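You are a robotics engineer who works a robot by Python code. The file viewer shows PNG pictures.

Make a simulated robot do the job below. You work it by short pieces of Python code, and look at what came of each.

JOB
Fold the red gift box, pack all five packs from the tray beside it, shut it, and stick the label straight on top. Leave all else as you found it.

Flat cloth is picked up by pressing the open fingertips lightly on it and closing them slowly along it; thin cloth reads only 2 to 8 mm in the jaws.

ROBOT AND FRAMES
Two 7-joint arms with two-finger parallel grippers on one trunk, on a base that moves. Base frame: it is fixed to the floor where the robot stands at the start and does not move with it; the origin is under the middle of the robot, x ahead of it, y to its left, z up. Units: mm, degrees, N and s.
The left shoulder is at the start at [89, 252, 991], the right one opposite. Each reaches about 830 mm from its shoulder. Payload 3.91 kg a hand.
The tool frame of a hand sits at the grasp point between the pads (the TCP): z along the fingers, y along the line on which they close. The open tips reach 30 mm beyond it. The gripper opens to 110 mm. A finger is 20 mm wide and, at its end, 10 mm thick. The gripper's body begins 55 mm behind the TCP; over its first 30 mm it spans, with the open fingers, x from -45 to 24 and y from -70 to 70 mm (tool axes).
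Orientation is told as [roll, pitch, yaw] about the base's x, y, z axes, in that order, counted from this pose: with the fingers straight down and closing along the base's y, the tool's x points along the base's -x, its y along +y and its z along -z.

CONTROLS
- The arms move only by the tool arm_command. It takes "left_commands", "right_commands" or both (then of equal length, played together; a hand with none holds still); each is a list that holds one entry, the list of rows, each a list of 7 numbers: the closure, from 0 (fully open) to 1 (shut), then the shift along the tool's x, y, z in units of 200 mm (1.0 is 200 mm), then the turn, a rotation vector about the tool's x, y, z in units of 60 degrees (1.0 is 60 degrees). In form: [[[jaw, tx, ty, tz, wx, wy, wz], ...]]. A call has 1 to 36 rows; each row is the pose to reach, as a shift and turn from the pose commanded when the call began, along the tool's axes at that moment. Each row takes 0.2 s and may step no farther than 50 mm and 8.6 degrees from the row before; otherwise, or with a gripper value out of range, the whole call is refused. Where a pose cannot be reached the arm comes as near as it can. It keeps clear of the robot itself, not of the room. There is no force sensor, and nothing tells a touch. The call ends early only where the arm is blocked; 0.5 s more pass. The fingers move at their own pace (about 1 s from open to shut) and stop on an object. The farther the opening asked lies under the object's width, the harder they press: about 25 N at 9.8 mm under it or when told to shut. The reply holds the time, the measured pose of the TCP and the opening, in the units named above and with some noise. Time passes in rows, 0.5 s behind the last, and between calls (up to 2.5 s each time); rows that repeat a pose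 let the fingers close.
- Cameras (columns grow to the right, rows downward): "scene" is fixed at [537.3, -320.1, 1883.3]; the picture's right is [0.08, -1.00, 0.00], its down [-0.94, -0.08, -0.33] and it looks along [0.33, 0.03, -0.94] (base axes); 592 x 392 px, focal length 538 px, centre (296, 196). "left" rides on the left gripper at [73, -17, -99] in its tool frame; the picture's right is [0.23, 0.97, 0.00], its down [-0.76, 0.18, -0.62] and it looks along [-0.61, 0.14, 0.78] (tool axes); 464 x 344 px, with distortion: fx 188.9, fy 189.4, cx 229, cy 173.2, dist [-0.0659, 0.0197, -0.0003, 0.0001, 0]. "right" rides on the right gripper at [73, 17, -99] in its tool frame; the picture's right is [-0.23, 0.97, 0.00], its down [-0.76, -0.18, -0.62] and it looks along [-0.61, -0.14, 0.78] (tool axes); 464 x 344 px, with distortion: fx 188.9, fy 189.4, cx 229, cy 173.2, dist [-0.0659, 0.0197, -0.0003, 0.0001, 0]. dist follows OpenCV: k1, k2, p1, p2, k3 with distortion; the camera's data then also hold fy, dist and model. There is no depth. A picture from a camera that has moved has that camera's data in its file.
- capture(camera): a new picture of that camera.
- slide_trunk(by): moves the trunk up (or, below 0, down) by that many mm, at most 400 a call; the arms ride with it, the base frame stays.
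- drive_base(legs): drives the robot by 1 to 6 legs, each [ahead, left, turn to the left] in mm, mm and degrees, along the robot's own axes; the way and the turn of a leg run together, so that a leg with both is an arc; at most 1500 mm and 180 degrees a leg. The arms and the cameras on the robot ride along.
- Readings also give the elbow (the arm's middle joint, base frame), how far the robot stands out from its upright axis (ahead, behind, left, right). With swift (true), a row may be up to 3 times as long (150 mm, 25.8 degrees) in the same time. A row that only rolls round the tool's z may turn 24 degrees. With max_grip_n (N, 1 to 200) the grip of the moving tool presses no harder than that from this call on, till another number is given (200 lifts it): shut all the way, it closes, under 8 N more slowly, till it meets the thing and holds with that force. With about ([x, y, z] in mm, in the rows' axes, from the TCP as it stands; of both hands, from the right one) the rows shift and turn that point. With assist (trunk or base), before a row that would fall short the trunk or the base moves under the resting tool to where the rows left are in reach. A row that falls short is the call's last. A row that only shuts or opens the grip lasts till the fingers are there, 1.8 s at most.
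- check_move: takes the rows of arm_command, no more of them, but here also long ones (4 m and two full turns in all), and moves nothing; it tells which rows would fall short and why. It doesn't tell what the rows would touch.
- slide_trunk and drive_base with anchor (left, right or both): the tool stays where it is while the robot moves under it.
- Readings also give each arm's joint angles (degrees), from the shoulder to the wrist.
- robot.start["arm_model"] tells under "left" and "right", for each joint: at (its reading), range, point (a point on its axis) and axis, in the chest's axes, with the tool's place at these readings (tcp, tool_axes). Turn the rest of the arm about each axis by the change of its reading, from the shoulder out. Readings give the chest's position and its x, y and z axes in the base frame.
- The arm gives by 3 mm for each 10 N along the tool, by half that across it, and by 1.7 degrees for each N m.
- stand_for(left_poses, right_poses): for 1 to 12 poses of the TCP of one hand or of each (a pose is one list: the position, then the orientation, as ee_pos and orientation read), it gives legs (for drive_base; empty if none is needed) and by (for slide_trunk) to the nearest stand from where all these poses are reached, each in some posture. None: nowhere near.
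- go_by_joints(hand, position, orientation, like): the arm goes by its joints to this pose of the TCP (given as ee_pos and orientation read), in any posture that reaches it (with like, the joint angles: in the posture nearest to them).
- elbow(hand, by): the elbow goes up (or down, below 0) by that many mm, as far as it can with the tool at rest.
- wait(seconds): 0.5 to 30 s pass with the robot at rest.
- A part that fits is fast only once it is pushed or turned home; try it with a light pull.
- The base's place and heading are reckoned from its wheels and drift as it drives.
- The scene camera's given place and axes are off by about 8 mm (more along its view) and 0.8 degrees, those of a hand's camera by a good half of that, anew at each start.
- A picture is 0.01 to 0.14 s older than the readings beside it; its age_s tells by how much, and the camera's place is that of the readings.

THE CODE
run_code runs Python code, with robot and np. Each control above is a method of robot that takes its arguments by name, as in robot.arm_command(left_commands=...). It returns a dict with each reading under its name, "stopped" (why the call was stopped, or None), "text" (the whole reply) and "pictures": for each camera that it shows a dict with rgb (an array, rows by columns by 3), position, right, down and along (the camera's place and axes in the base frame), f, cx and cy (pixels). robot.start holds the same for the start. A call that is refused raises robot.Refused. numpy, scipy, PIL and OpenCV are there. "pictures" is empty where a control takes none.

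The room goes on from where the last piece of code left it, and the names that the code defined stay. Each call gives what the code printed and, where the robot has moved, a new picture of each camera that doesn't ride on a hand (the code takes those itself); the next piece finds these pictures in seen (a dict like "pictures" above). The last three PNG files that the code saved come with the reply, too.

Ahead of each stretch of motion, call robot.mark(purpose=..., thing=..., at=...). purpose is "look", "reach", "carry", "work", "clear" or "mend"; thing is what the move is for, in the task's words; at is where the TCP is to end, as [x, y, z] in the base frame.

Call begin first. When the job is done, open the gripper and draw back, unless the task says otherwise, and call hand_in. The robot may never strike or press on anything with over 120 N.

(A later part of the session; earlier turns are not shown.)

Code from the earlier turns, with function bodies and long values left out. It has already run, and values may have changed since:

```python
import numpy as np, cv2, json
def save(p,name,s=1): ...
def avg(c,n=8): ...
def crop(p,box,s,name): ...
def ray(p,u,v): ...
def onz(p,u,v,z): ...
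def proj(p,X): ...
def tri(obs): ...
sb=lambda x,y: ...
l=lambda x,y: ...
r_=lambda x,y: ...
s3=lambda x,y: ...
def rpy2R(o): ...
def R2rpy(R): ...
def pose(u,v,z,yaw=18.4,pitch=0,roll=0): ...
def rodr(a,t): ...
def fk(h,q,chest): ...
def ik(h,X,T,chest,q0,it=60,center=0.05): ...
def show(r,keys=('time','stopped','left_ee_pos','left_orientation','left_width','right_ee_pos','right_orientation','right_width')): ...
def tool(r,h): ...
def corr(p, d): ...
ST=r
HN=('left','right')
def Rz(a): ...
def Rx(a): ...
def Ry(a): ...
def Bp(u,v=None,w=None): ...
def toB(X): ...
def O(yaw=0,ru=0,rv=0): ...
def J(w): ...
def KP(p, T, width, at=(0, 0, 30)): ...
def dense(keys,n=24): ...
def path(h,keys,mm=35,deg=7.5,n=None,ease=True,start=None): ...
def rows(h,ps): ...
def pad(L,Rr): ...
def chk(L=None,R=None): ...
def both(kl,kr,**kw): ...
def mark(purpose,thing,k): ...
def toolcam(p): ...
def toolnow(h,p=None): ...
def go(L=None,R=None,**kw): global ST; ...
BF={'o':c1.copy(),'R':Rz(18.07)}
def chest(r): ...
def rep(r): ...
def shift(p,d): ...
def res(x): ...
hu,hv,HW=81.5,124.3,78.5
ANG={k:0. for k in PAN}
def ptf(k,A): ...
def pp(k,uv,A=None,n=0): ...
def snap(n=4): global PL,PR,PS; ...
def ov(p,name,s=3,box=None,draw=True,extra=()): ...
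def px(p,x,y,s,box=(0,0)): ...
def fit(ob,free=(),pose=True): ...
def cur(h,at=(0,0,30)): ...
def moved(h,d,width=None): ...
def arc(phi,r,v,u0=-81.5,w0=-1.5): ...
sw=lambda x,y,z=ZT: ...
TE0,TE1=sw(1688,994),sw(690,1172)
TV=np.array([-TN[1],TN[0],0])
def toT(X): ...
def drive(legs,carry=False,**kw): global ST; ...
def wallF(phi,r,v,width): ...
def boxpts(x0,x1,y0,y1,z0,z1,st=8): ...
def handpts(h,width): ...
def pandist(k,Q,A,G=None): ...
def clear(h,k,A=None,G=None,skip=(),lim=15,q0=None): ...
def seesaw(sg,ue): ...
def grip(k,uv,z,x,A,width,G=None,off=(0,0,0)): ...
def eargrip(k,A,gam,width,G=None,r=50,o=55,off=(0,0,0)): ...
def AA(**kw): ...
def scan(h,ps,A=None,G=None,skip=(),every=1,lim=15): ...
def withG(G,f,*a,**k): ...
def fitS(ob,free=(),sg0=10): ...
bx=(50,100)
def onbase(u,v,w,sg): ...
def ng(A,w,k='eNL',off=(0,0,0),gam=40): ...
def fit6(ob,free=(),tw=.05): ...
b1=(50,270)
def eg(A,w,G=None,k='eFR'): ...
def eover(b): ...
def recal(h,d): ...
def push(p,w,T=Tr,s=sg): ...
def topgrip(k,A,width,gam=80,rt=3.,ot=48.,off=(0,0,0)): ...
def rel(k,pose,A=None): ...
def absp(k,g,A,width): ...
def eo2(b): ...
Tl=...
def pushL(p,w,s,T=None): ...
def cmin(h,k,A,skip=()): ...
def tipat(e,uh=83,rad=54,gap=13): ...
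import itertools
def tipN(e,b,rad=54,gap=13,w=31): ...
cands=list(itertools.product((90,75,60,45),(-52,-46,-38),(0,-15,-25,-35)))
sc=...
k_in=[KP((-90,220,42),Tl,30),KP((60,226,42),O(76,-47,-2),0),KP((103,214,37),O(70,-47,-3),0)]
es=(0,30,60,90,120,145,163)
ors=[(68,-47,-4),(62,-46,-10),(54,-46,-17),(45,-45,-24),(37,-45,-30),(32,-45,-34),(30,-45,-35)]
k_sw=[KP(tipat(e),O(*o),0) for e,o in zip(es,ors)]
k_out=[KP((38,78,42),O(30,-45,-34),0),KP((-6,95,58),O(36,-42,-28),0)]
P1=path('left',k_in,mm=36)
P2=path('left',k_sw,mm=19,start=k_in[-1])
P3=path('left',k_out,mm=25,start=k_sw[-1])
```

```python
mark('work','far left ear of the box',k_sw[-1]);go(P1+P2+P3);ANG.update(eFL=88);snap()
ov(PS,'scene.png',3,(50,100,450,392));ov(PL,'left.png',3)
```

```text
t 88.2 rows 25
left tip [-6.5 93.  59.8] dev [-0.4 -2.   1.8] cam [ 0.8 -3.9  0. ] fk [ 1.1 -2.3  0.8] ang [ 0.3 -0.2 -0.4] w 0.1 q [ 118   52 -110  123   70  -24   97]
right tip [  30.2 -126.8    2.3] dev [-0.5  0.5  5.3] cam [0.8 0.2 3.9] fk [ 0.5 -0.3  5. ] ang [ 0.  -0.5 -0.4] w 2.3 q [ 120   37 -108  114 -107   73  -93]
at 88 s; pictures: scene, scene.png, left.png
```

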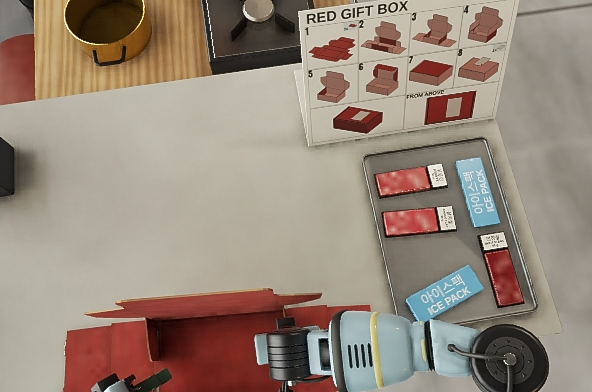

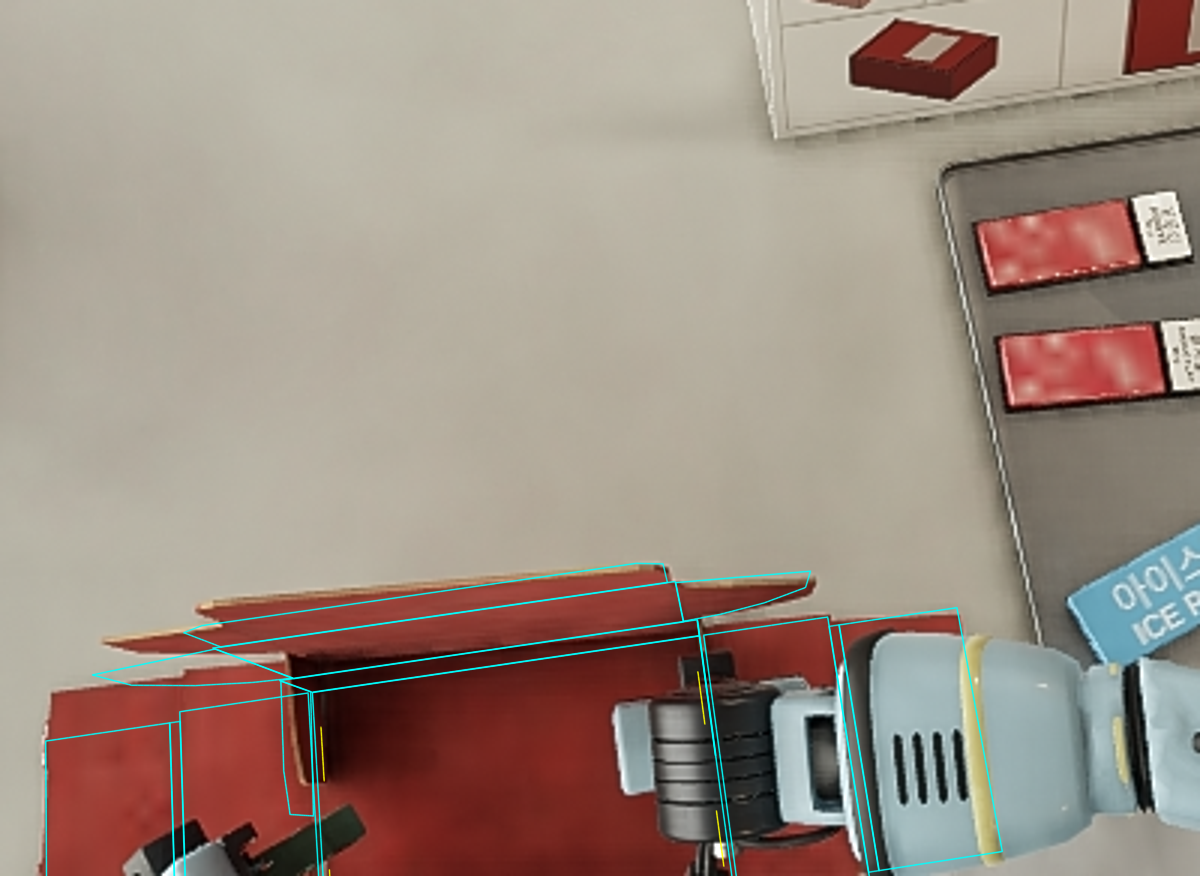

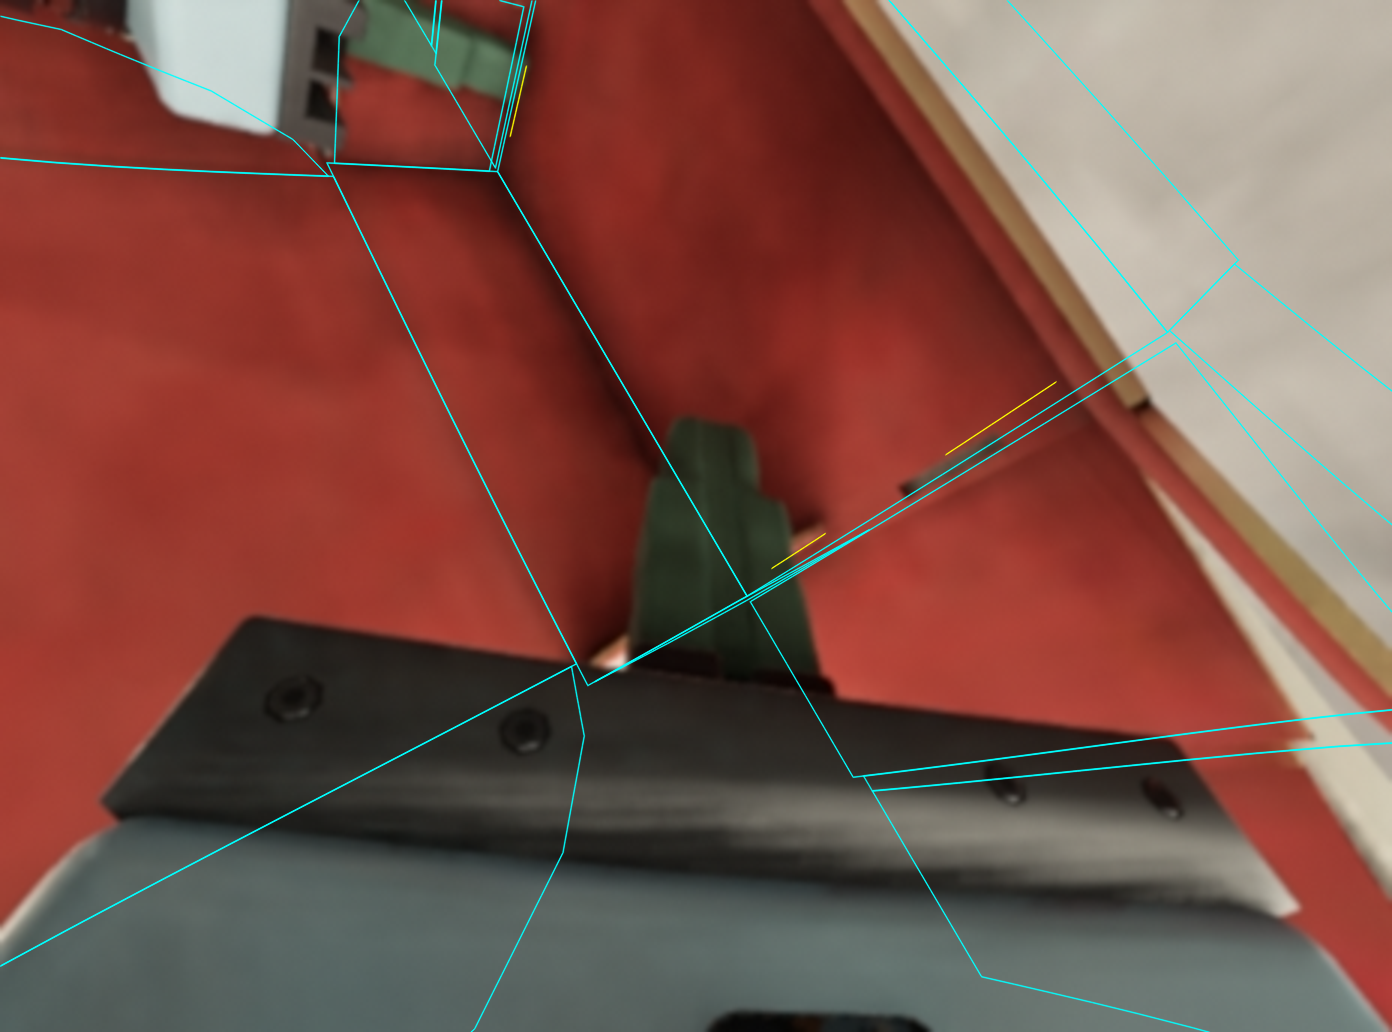

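```python
fit([('iwL',(75.5,292),px(PS,51,691,3,bx)),('iwR',(75.5,-292),px(PS,958,614,3,bx)),('wL',(288,186.7),px(PS,103,641,3,bx)),('wR',(288,-186.7),px(PS,815,581,3,bx)),('eFL',(142.5,199.6),px(PS,303,782,3,bx)),('back',(161,hv),px(PS,287,655,3,bx)),
('base',(-26.3,120.2),px(PL,903,488,3)),('swL',(-hu,208),px(PL,1313,737,3)),('front',(-160,hv),px(PL,1128,408,3)),('back',(161,hv),px(PL,590,665,3)),('iwR',(75.5,-292),px(PR,215,503,2.5))[:0] or ('base',(-59.4,120.2),px(PL,1012,428,3))],['front','back','eFL'])
print('edge',toB(TE1+290*TV),toB(TE1-290*TV))
ov(PL,'left.png',2.5);ov(PR,'right.png',2.5)
```

```text
moved [9.8 0.5 0. ] turn -3.46 o [ 568.4 -182.9  803.2] yaw 9.08 {'front': np.float64(72.6), 'back': np.float64(91.3), 'eFL': np.float64(94.4)} res [ 0.4  1.5  2.   1.6 -0.9  0.1  1.4  0.2  0.1  0.7 -0.5 -0.8  0.2  0.4  0.6  1.3 -0.4 -1.  -7.2  5.7 -3.1  2.2]
edge [-80.2 277.3  -3. ] [ -31.5 -300.7   -3. ]
at 88 s; pictures: left.png, right.png
```

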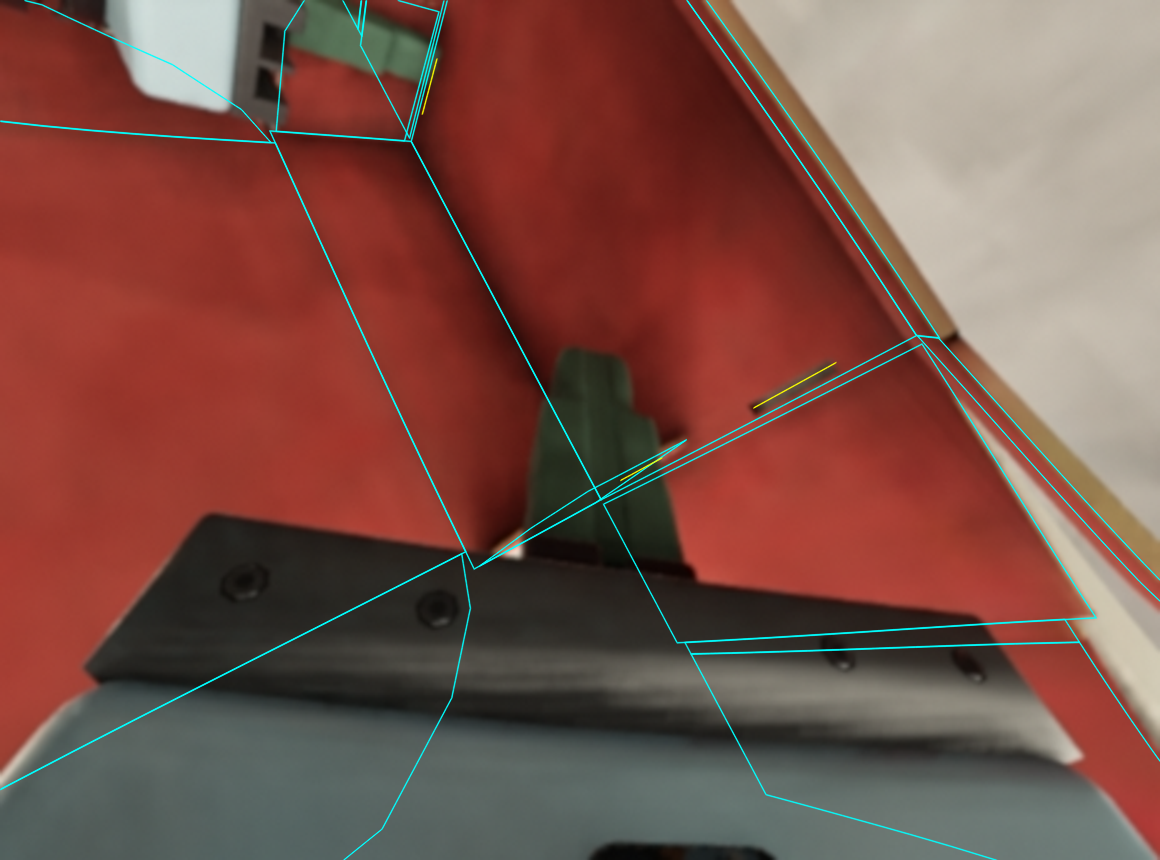

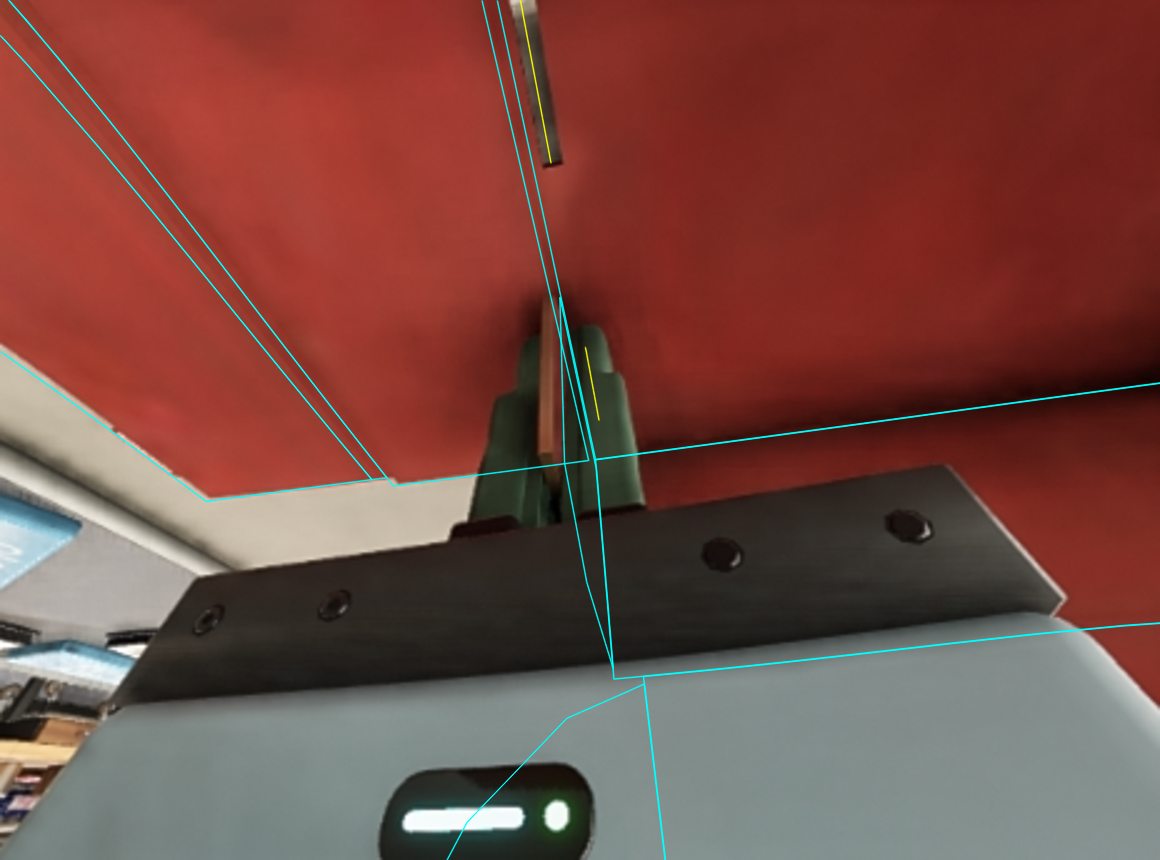

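```python
ANG.update(eNL=-8,back=90)
Tn=O(90,-30,0);s_=np.sign((BF['R'].T@Tn)[0,1]);print(s_)
def pn(p,w): return KP(p,Tn,w,(0,s_*w/2,30))
k_in=[KP((-25,150,95),O(55,-40,-16),0),KP((-105,215,85),O(80,-33,-4),0),pn((-138,205,42),0)]
way=[((-126,182,31),0,75,-8),((-70,177,30),20,92,30),((-48,160,30),60,88,60),((-38,132,30),84,76,90),((-42,104,30),86,70,120),((-58,85,30),66,66,145)]
k_sw=[pn(p,w) for p,w,b,e in way]
for k,(p,w,b,e) in zip(k_sw,way): print(p,clear('left',k,AA(front=b,eNL=e),lim=12))
k_cl=[KP((-84,80,30),Tn,24),KP((-81.5,79,30),Tn,9)]
print(clear('left',k_cl[-1],AA(front=90,eNL=177),lim=12))
P1=path('left',k_in);P2=path('left',k_sw,mm=19,start=k_in[-1],ease=False);P3=path('left',k_cl,mm=12,start=k_sw[-1],ease=False)
print(len(P1),len(P2),len(P3));scan('left',P1,every=3,lim=12);chk(P1+P2+P3,None)
```

```text
-1.0
(-126, 182, 31) {'fin-eNL': 0}
(-70, 177, 30) {'fin-eNL': 1}
(-48, 160, 30) {'fin-eNL': 0}
(-38, 132, 30) {'fin-eNL': 0}
(-42, 104, 30) {'fin-eNL': 0}
(-58, 85, 30) {'fin-front': 8, 'fin-eNL': 0}
{'fin-front': 1, 'fin-eNL': 0}
11 10 3
l 0 {} q[ 112   54 -102  122   78  -30   91] err0 mg22
l 3 {} q[107  58 -86 116 103 -49  89] err0 mg28
l 6 {} q[104  66 -81 121 104 -59 107] err0 mg23
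l 9 {'fin-eNL': 8} q[100  70 -82 126 101 -64 128] err0 mg18
l 10 {} q[ 99  70 -83 127  99 -63 132] err0 mg17
CHECK every row is in reach
at 88 s; pictures: scene
```

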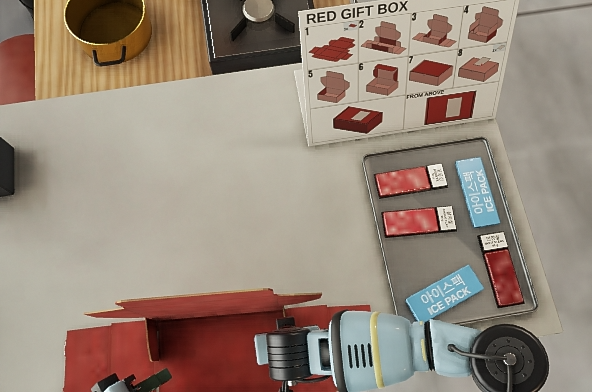

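```python
mark('reach','near left ear of the box',P1[-1]);go(P1,path('right',[moved('right',(0,0,-3))],n=3))
mark('work','near left ear of the box',P3[-1]);go(P2+P3+[P3[-1]],None,max_grip_n=10);ANG.update(eNL=176,front=90);snap()
ov(PS,'scene.png',3,(50,100,450,392));ov(PL,'left.png',3)
```

```text
t 90.7 rows 11
left tip [-136.7  206.9   42.2] dev [1.4 2.  0.2] cam [ 0.   1.2 -1. ] fk [-1.3  0.3 -0.4] ang [-0.1  0.1 -0.2] w 0.1 q [ 130   67 -119  127  107  -51  128]
right tip [  28.1 -125.7    2.3] dev [-0.5  0.6  8.3] cam [0.7 0.2 6.9] fk [-1.6 -0.7  8.2] ang [ 0.  -0.5 -0.3] w 2.3 q [ 120   37 -108  113 -107   72  -93]
t 94.6 rows 14
left tip [-81.3  78.9  30.5] dev [ 0.4 -0.2  0.6] cam [-0.3 -1.7  0.9] fk [-1.6 -1.9  2.3] ang [ 0.3 -0.  -0.5] w 36.5 q [ 127   40 -117  118  102  -41  148]
right tip [  30.6 -128.6    1.1] dev [ 2.1 -1.8  7.1] cam [ 2.8 -0.2  5.7] fk [ 1.3 -2.1  8.3] ang [-0.8 -0.4 -1.3] w 5.1 q [ 120   36 -108  113 -107   73  -92]
at 96 s; pictures: scene, scene.png, left.png
```

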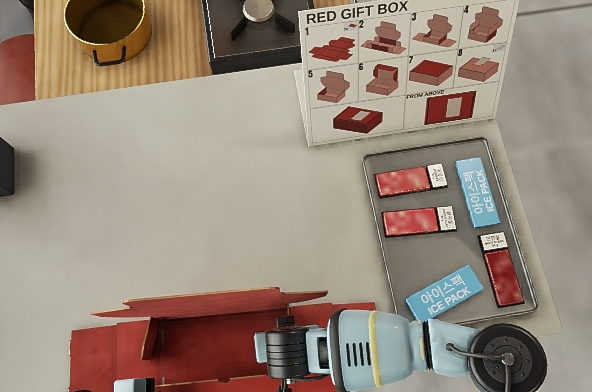

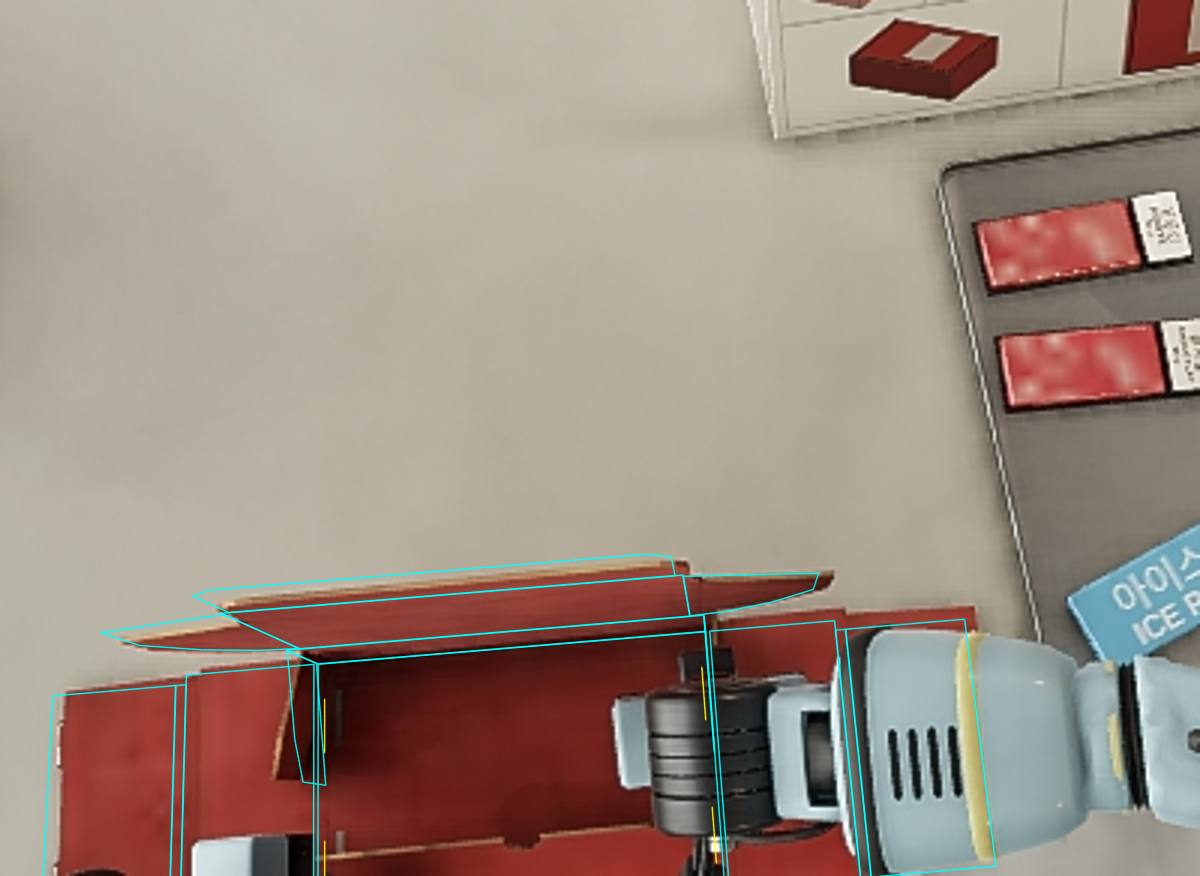

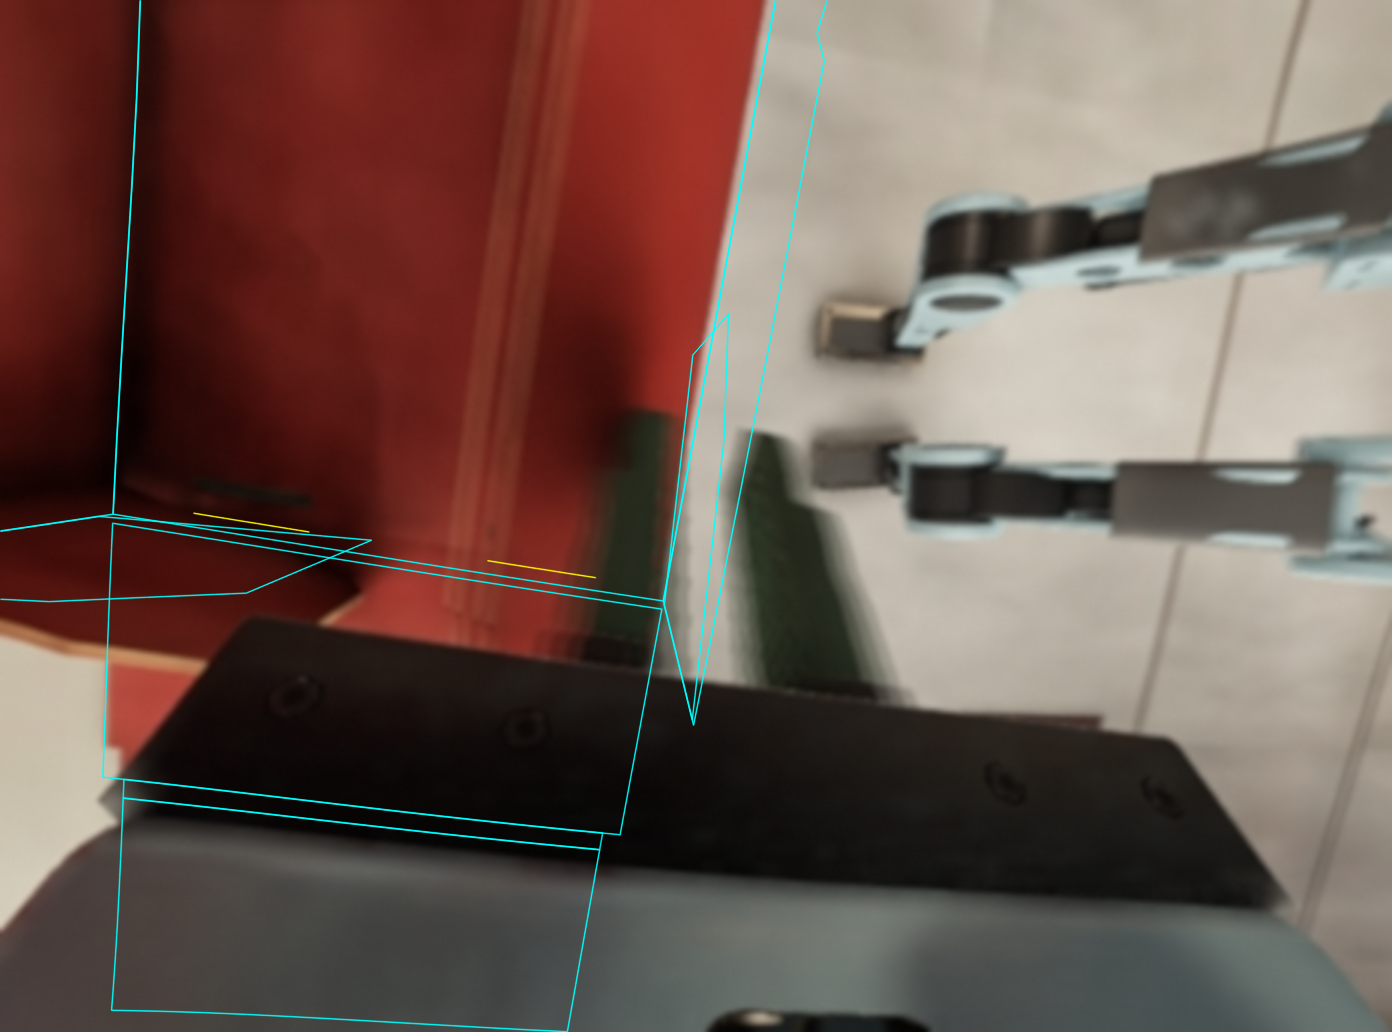

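```python
snap();ANG.update(front=140,eNL=0)
ov(PS,'scene.png',4.5,(50,270,400,392),draw=False);ov(PL,'left.png',3,draw=False);ov(PR,'right.png',3,draw=False)
```

```text
at 96 s; pictures: scene.png, left.png, right.png
```

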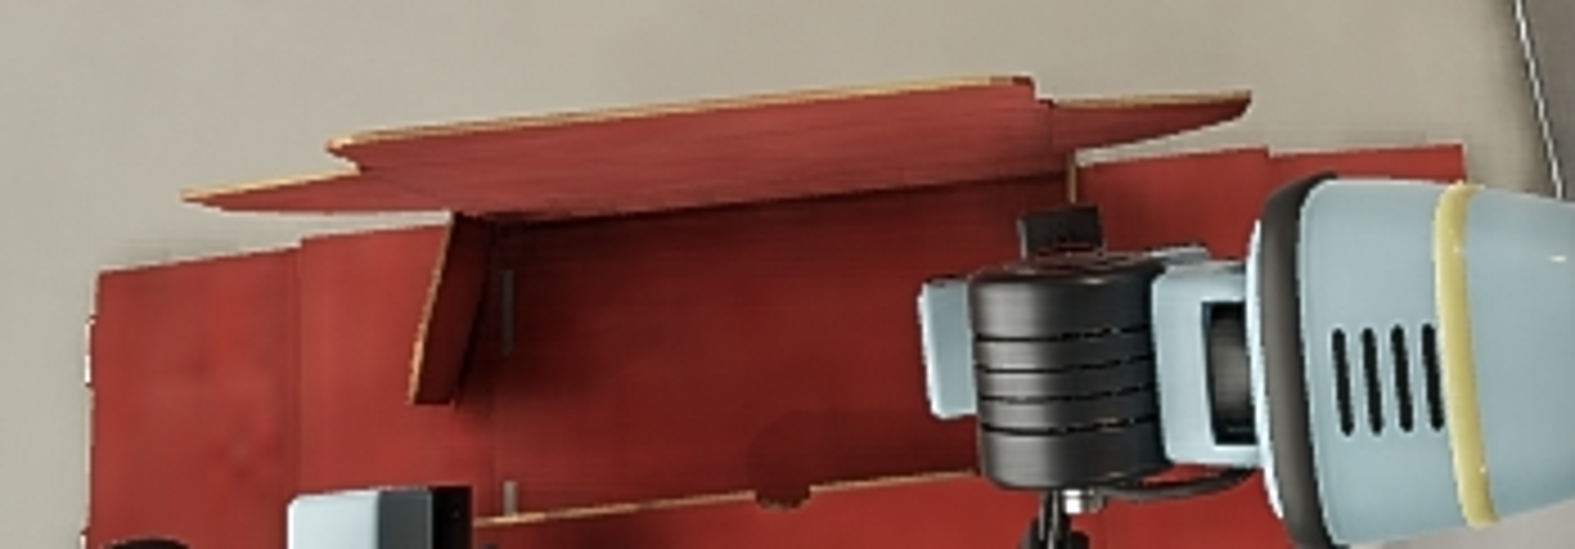

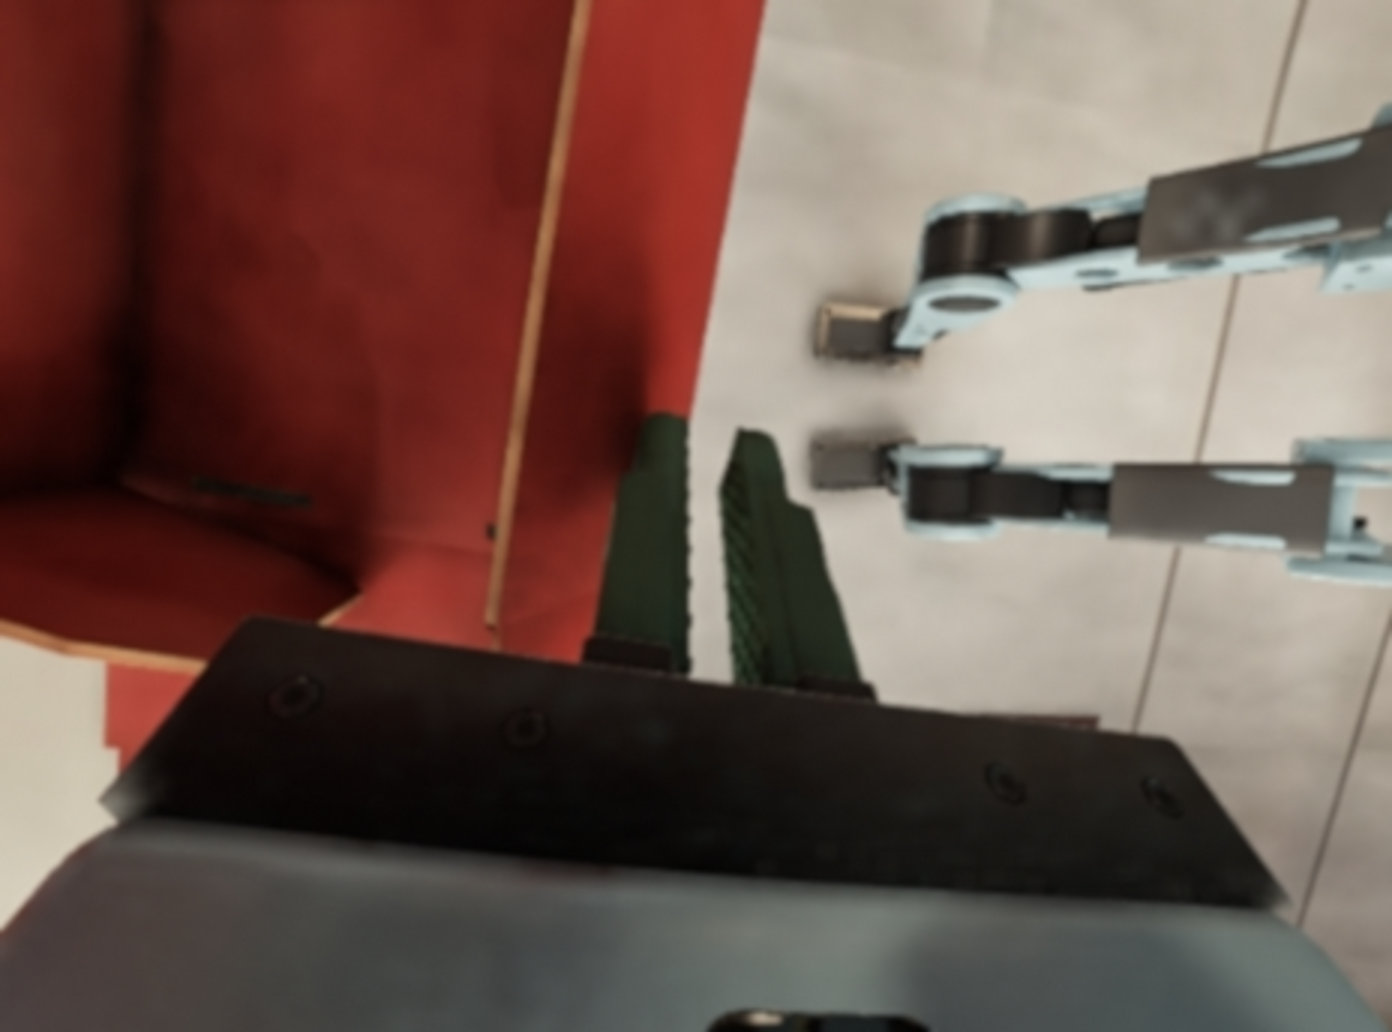

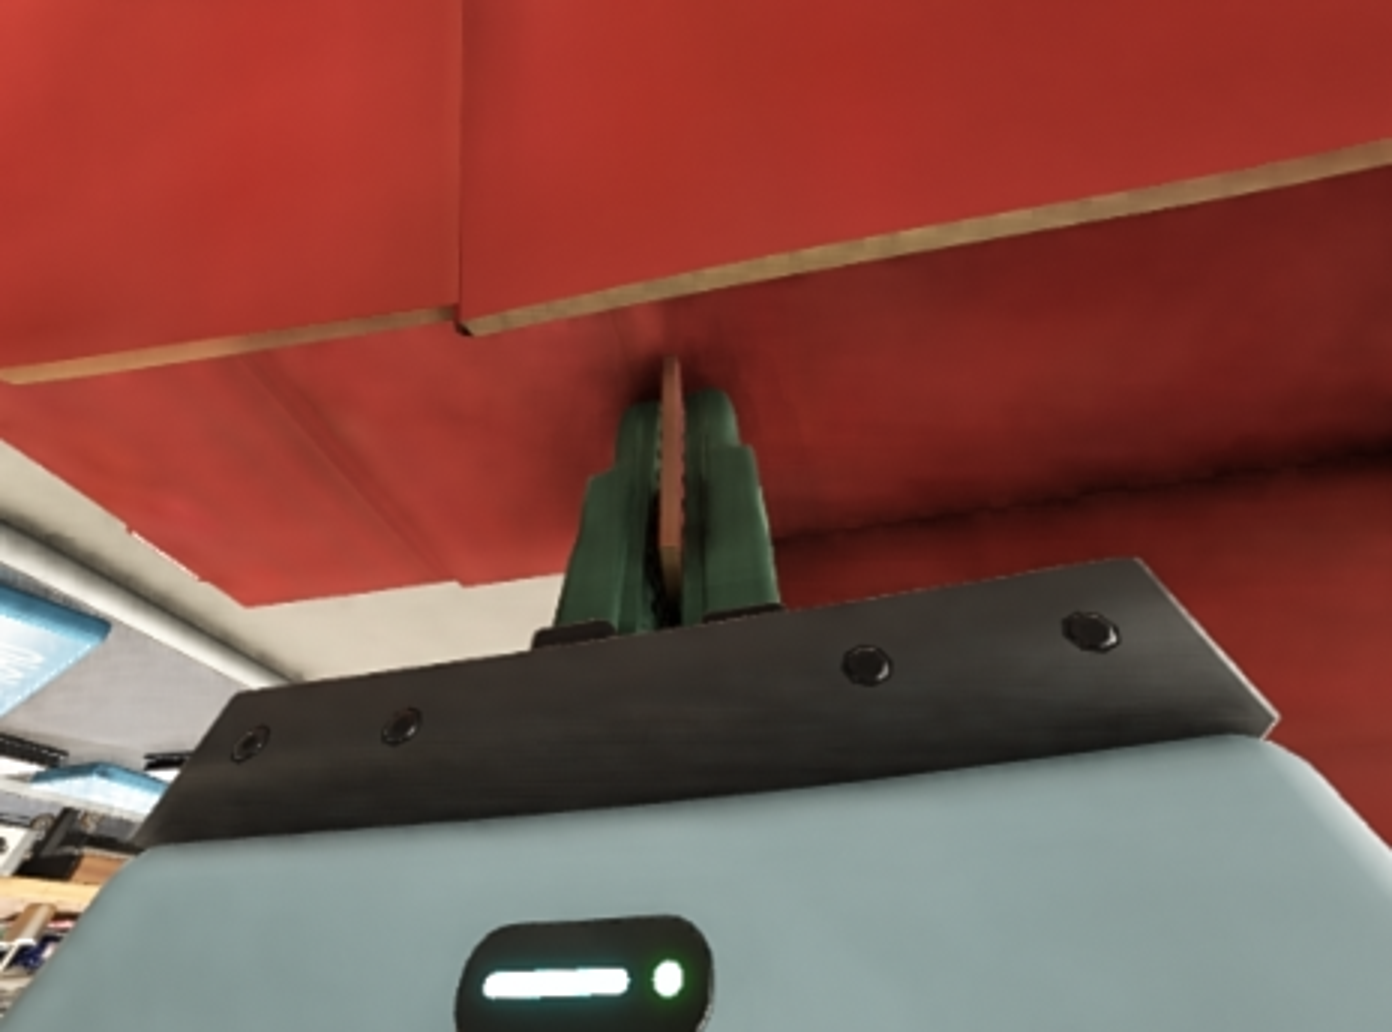

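```python
ANG.update(front=120,eNL=0,eFL=78,back=92)
fit([('iwL',(75.5,292),px(PS,98,273,4.5,b1)),('iwR',(75.5,-292),px(PS,1462,144,4.5,b1)),('wL',(288,186.7),px(PS,181,196,4.5,b1)),('wR',(288,-186.7),px(PS,1250,95,4.5,b1)),('eFL',(142.5,199.6),px(PS,411,402,4.5,b1)),('eFL',(86,199.6),px(PS,452,403,4.5,b1)),('back',(161,hv),px(PS,453,213,4.5,b1)),('base',(59.4,120.2),px(PS,507,270,4.5,b1)),('base',(26.3,120.2),px(PS,507,352,4.5,b1)),('front',(-160,11),px(PS,756,493,4.5,b1)),
('base',(59.4,120.2),px(PL,193,485,3)),('base',(26.3,120.2),px(PL,308,499,3)),('front',(-160,hv),px(PL,486,625,3)),('eFL',(86,199.6),px(PL,358,592,3)),('swL',(hu,208),px(PL,106,747,3)),
('iwR',(75.5,-292),px(PR,245,606,3)),('swR',(hu,-208),px(PR,462,587,3)),('front',(-160,-hv),px(PR,473,336,3))],['front','back','eFL'])
print('edge',toB(TE1+290*TV),toB(TE1-290*TV));print([ (h,toB(tool(ST,h)[0])) for h in HN])
ov(PL,'left.png',2.5);ov(PR,'right.png',2.5);ov(PS,'scene.png',4.5,(50,270,400,392))
```

```text
moved [ 1.7 -8.5  0. ] turn 0.42 o [ 571.5 -191.1  803.2] yaw 9.49 {'front': np.float64(120.6), 'back': np.float64(91.3), 'eFL': np.float64(75.1)} res [-0.1  1.   0.3  1.9 -1.6 -0.4  0.1  0.4  0.3  1.1 -0.8  1.2 -1.  -0.6 -0.4  2.  -0.2  1.7 -0.8  2.8 -0.4 -0.   0.1  1.5 -0.7  0.3 -0.1 -0.1 -1.2  2.1 -0.9
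  0.7 -1.4  0.9 -1.   1. ]
edge [-79.8 286.4  -3. ] [ -35.4 -291.9   -3. ]
[('left', array([-82.1, 102.9,  56.6])), ('right', array([  22.5, -120.1,   30.6]))]
at 96 s; pictures: left.png, right.png, scene.png
```

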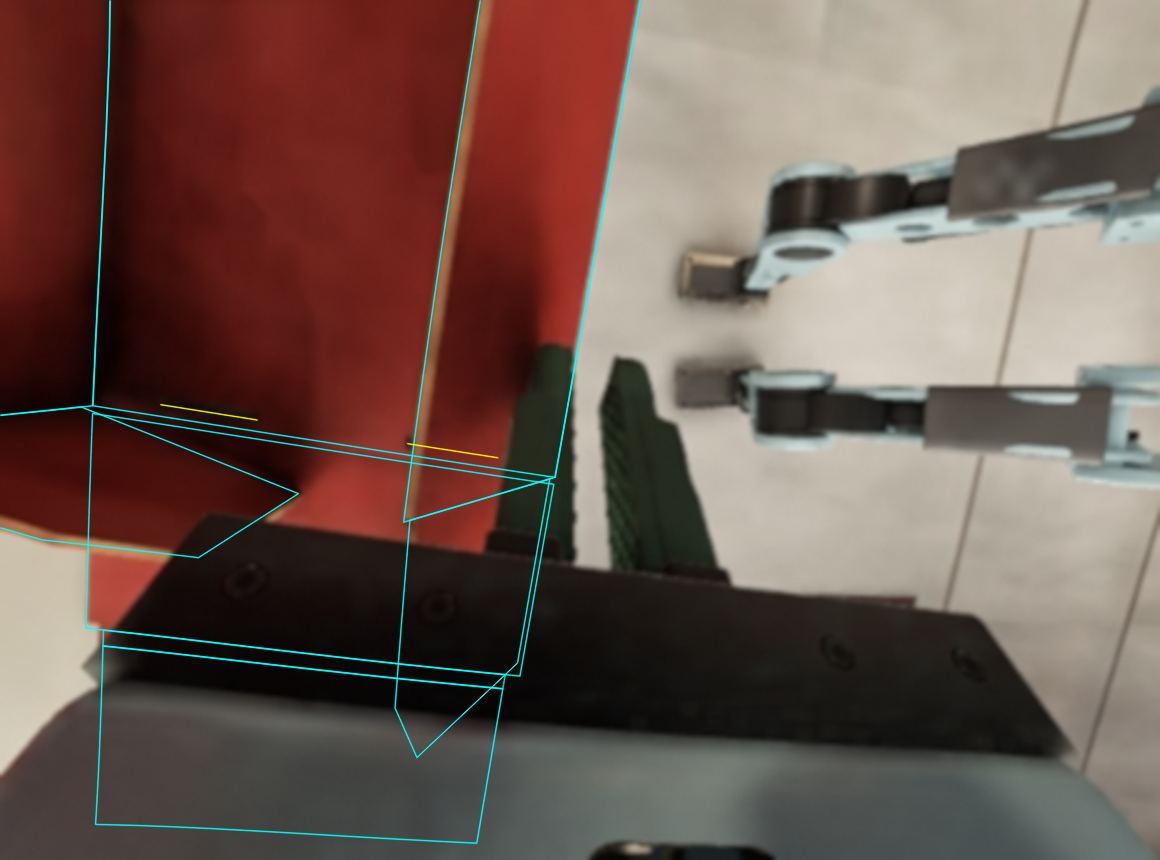

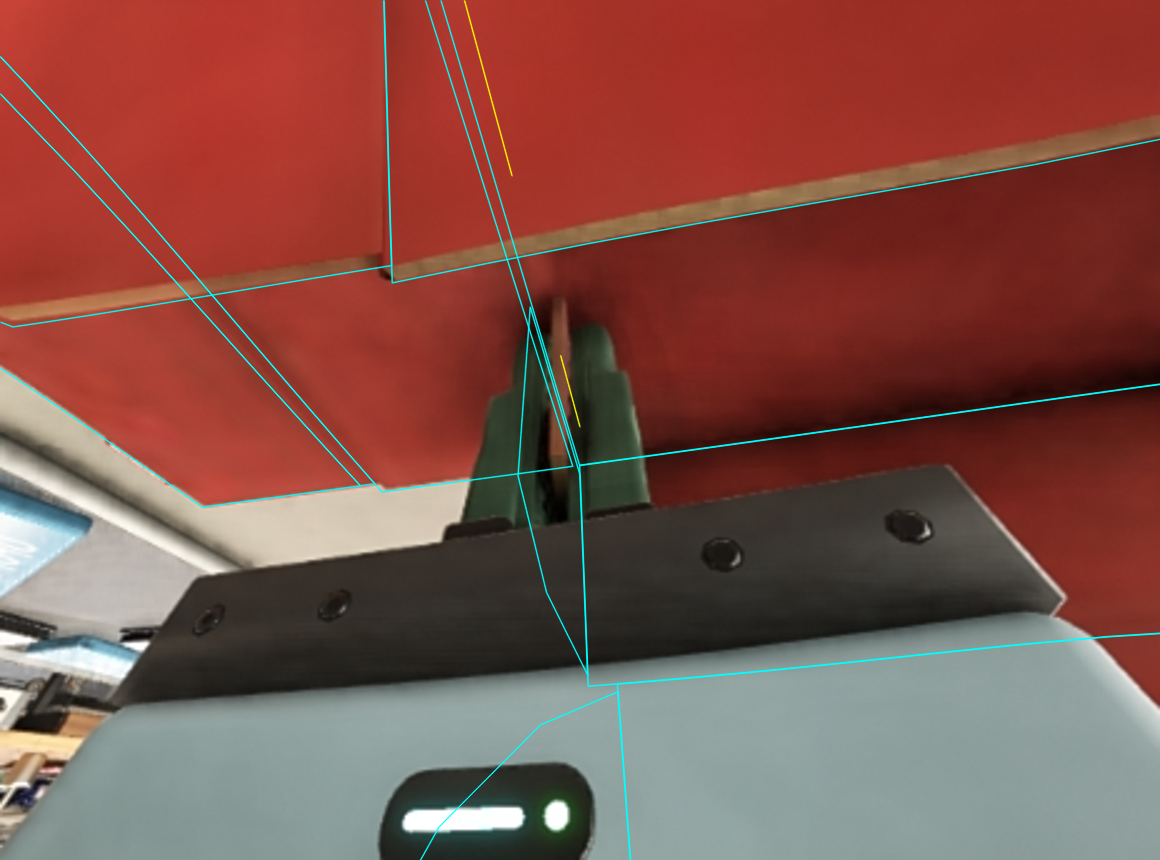

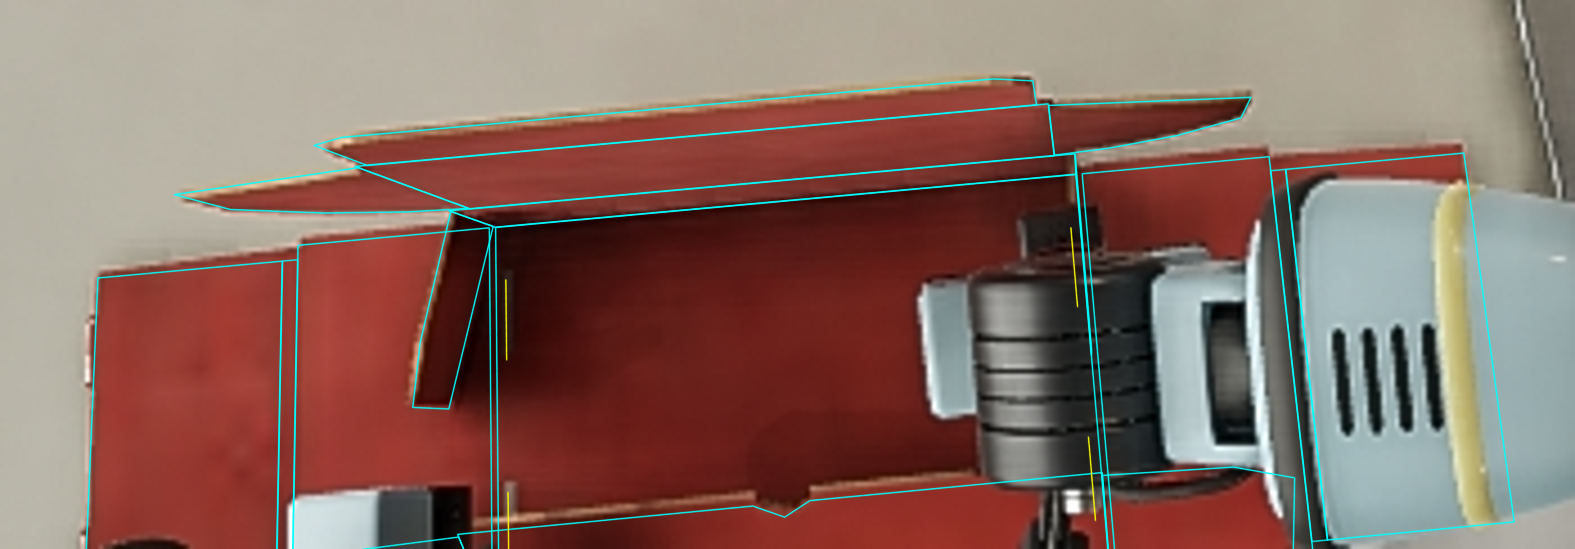

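```python
Tn=O(85,-8,0)
ks=[KP((-112,92,45),O(90,-28,0),16),KP((-125,120,92),O(88,-18,0),30),KP((-94,181,96),Tn,60)]
L=path('left',ks,mm=30);scan('left',L[1:],AA(front=85),every=20,lim=12);chk(L,None)
mark('mend','near left ear of the box',L[-1]);go(L,None,max_grip_n=200);ANG.update(front=85);snap()
ov(PL,'left.png',3);ov(PS,'scene.png',4.5,(50,270,400,392))
```

```text
l 0 {'fin-front': 1, 'fin-eNL': 5} q[ 139   39 -127  126  102  -37  154] err0 mg18
l 1 {'fin-front': 6, 'fin-eNL': 7} q[ 145   39 -128  128  105  -40  155] err0 mg16
l 5 {} q[ 139   46 -114  123  101  -67  148] err0 mg21
CHECK every row is in reach
t 97.6 rows 7
left tip [-94.2 180.9  96.9] dev [-0.2 -0.   0.9] cam [-0.6  0.5  0.2] fk [-1.2 -0.8  1.2] ang [-0.  -0.1 -0.4] w 60.3 q [ 145   44 -120  124  104  -63  147]
right tip [  27.8 -117.4    0.9] dev [1.9 0.6 6.9] cam [1.8 1.6 5.6] fk [ 0.2 -0.5  8.1] ang [ 0.1 -0.4 -0.7] w 2.4 q [ 120   37 -108  113 -107   72  -93]
at 98 s; pictures: scene, left.png, scene.png
```

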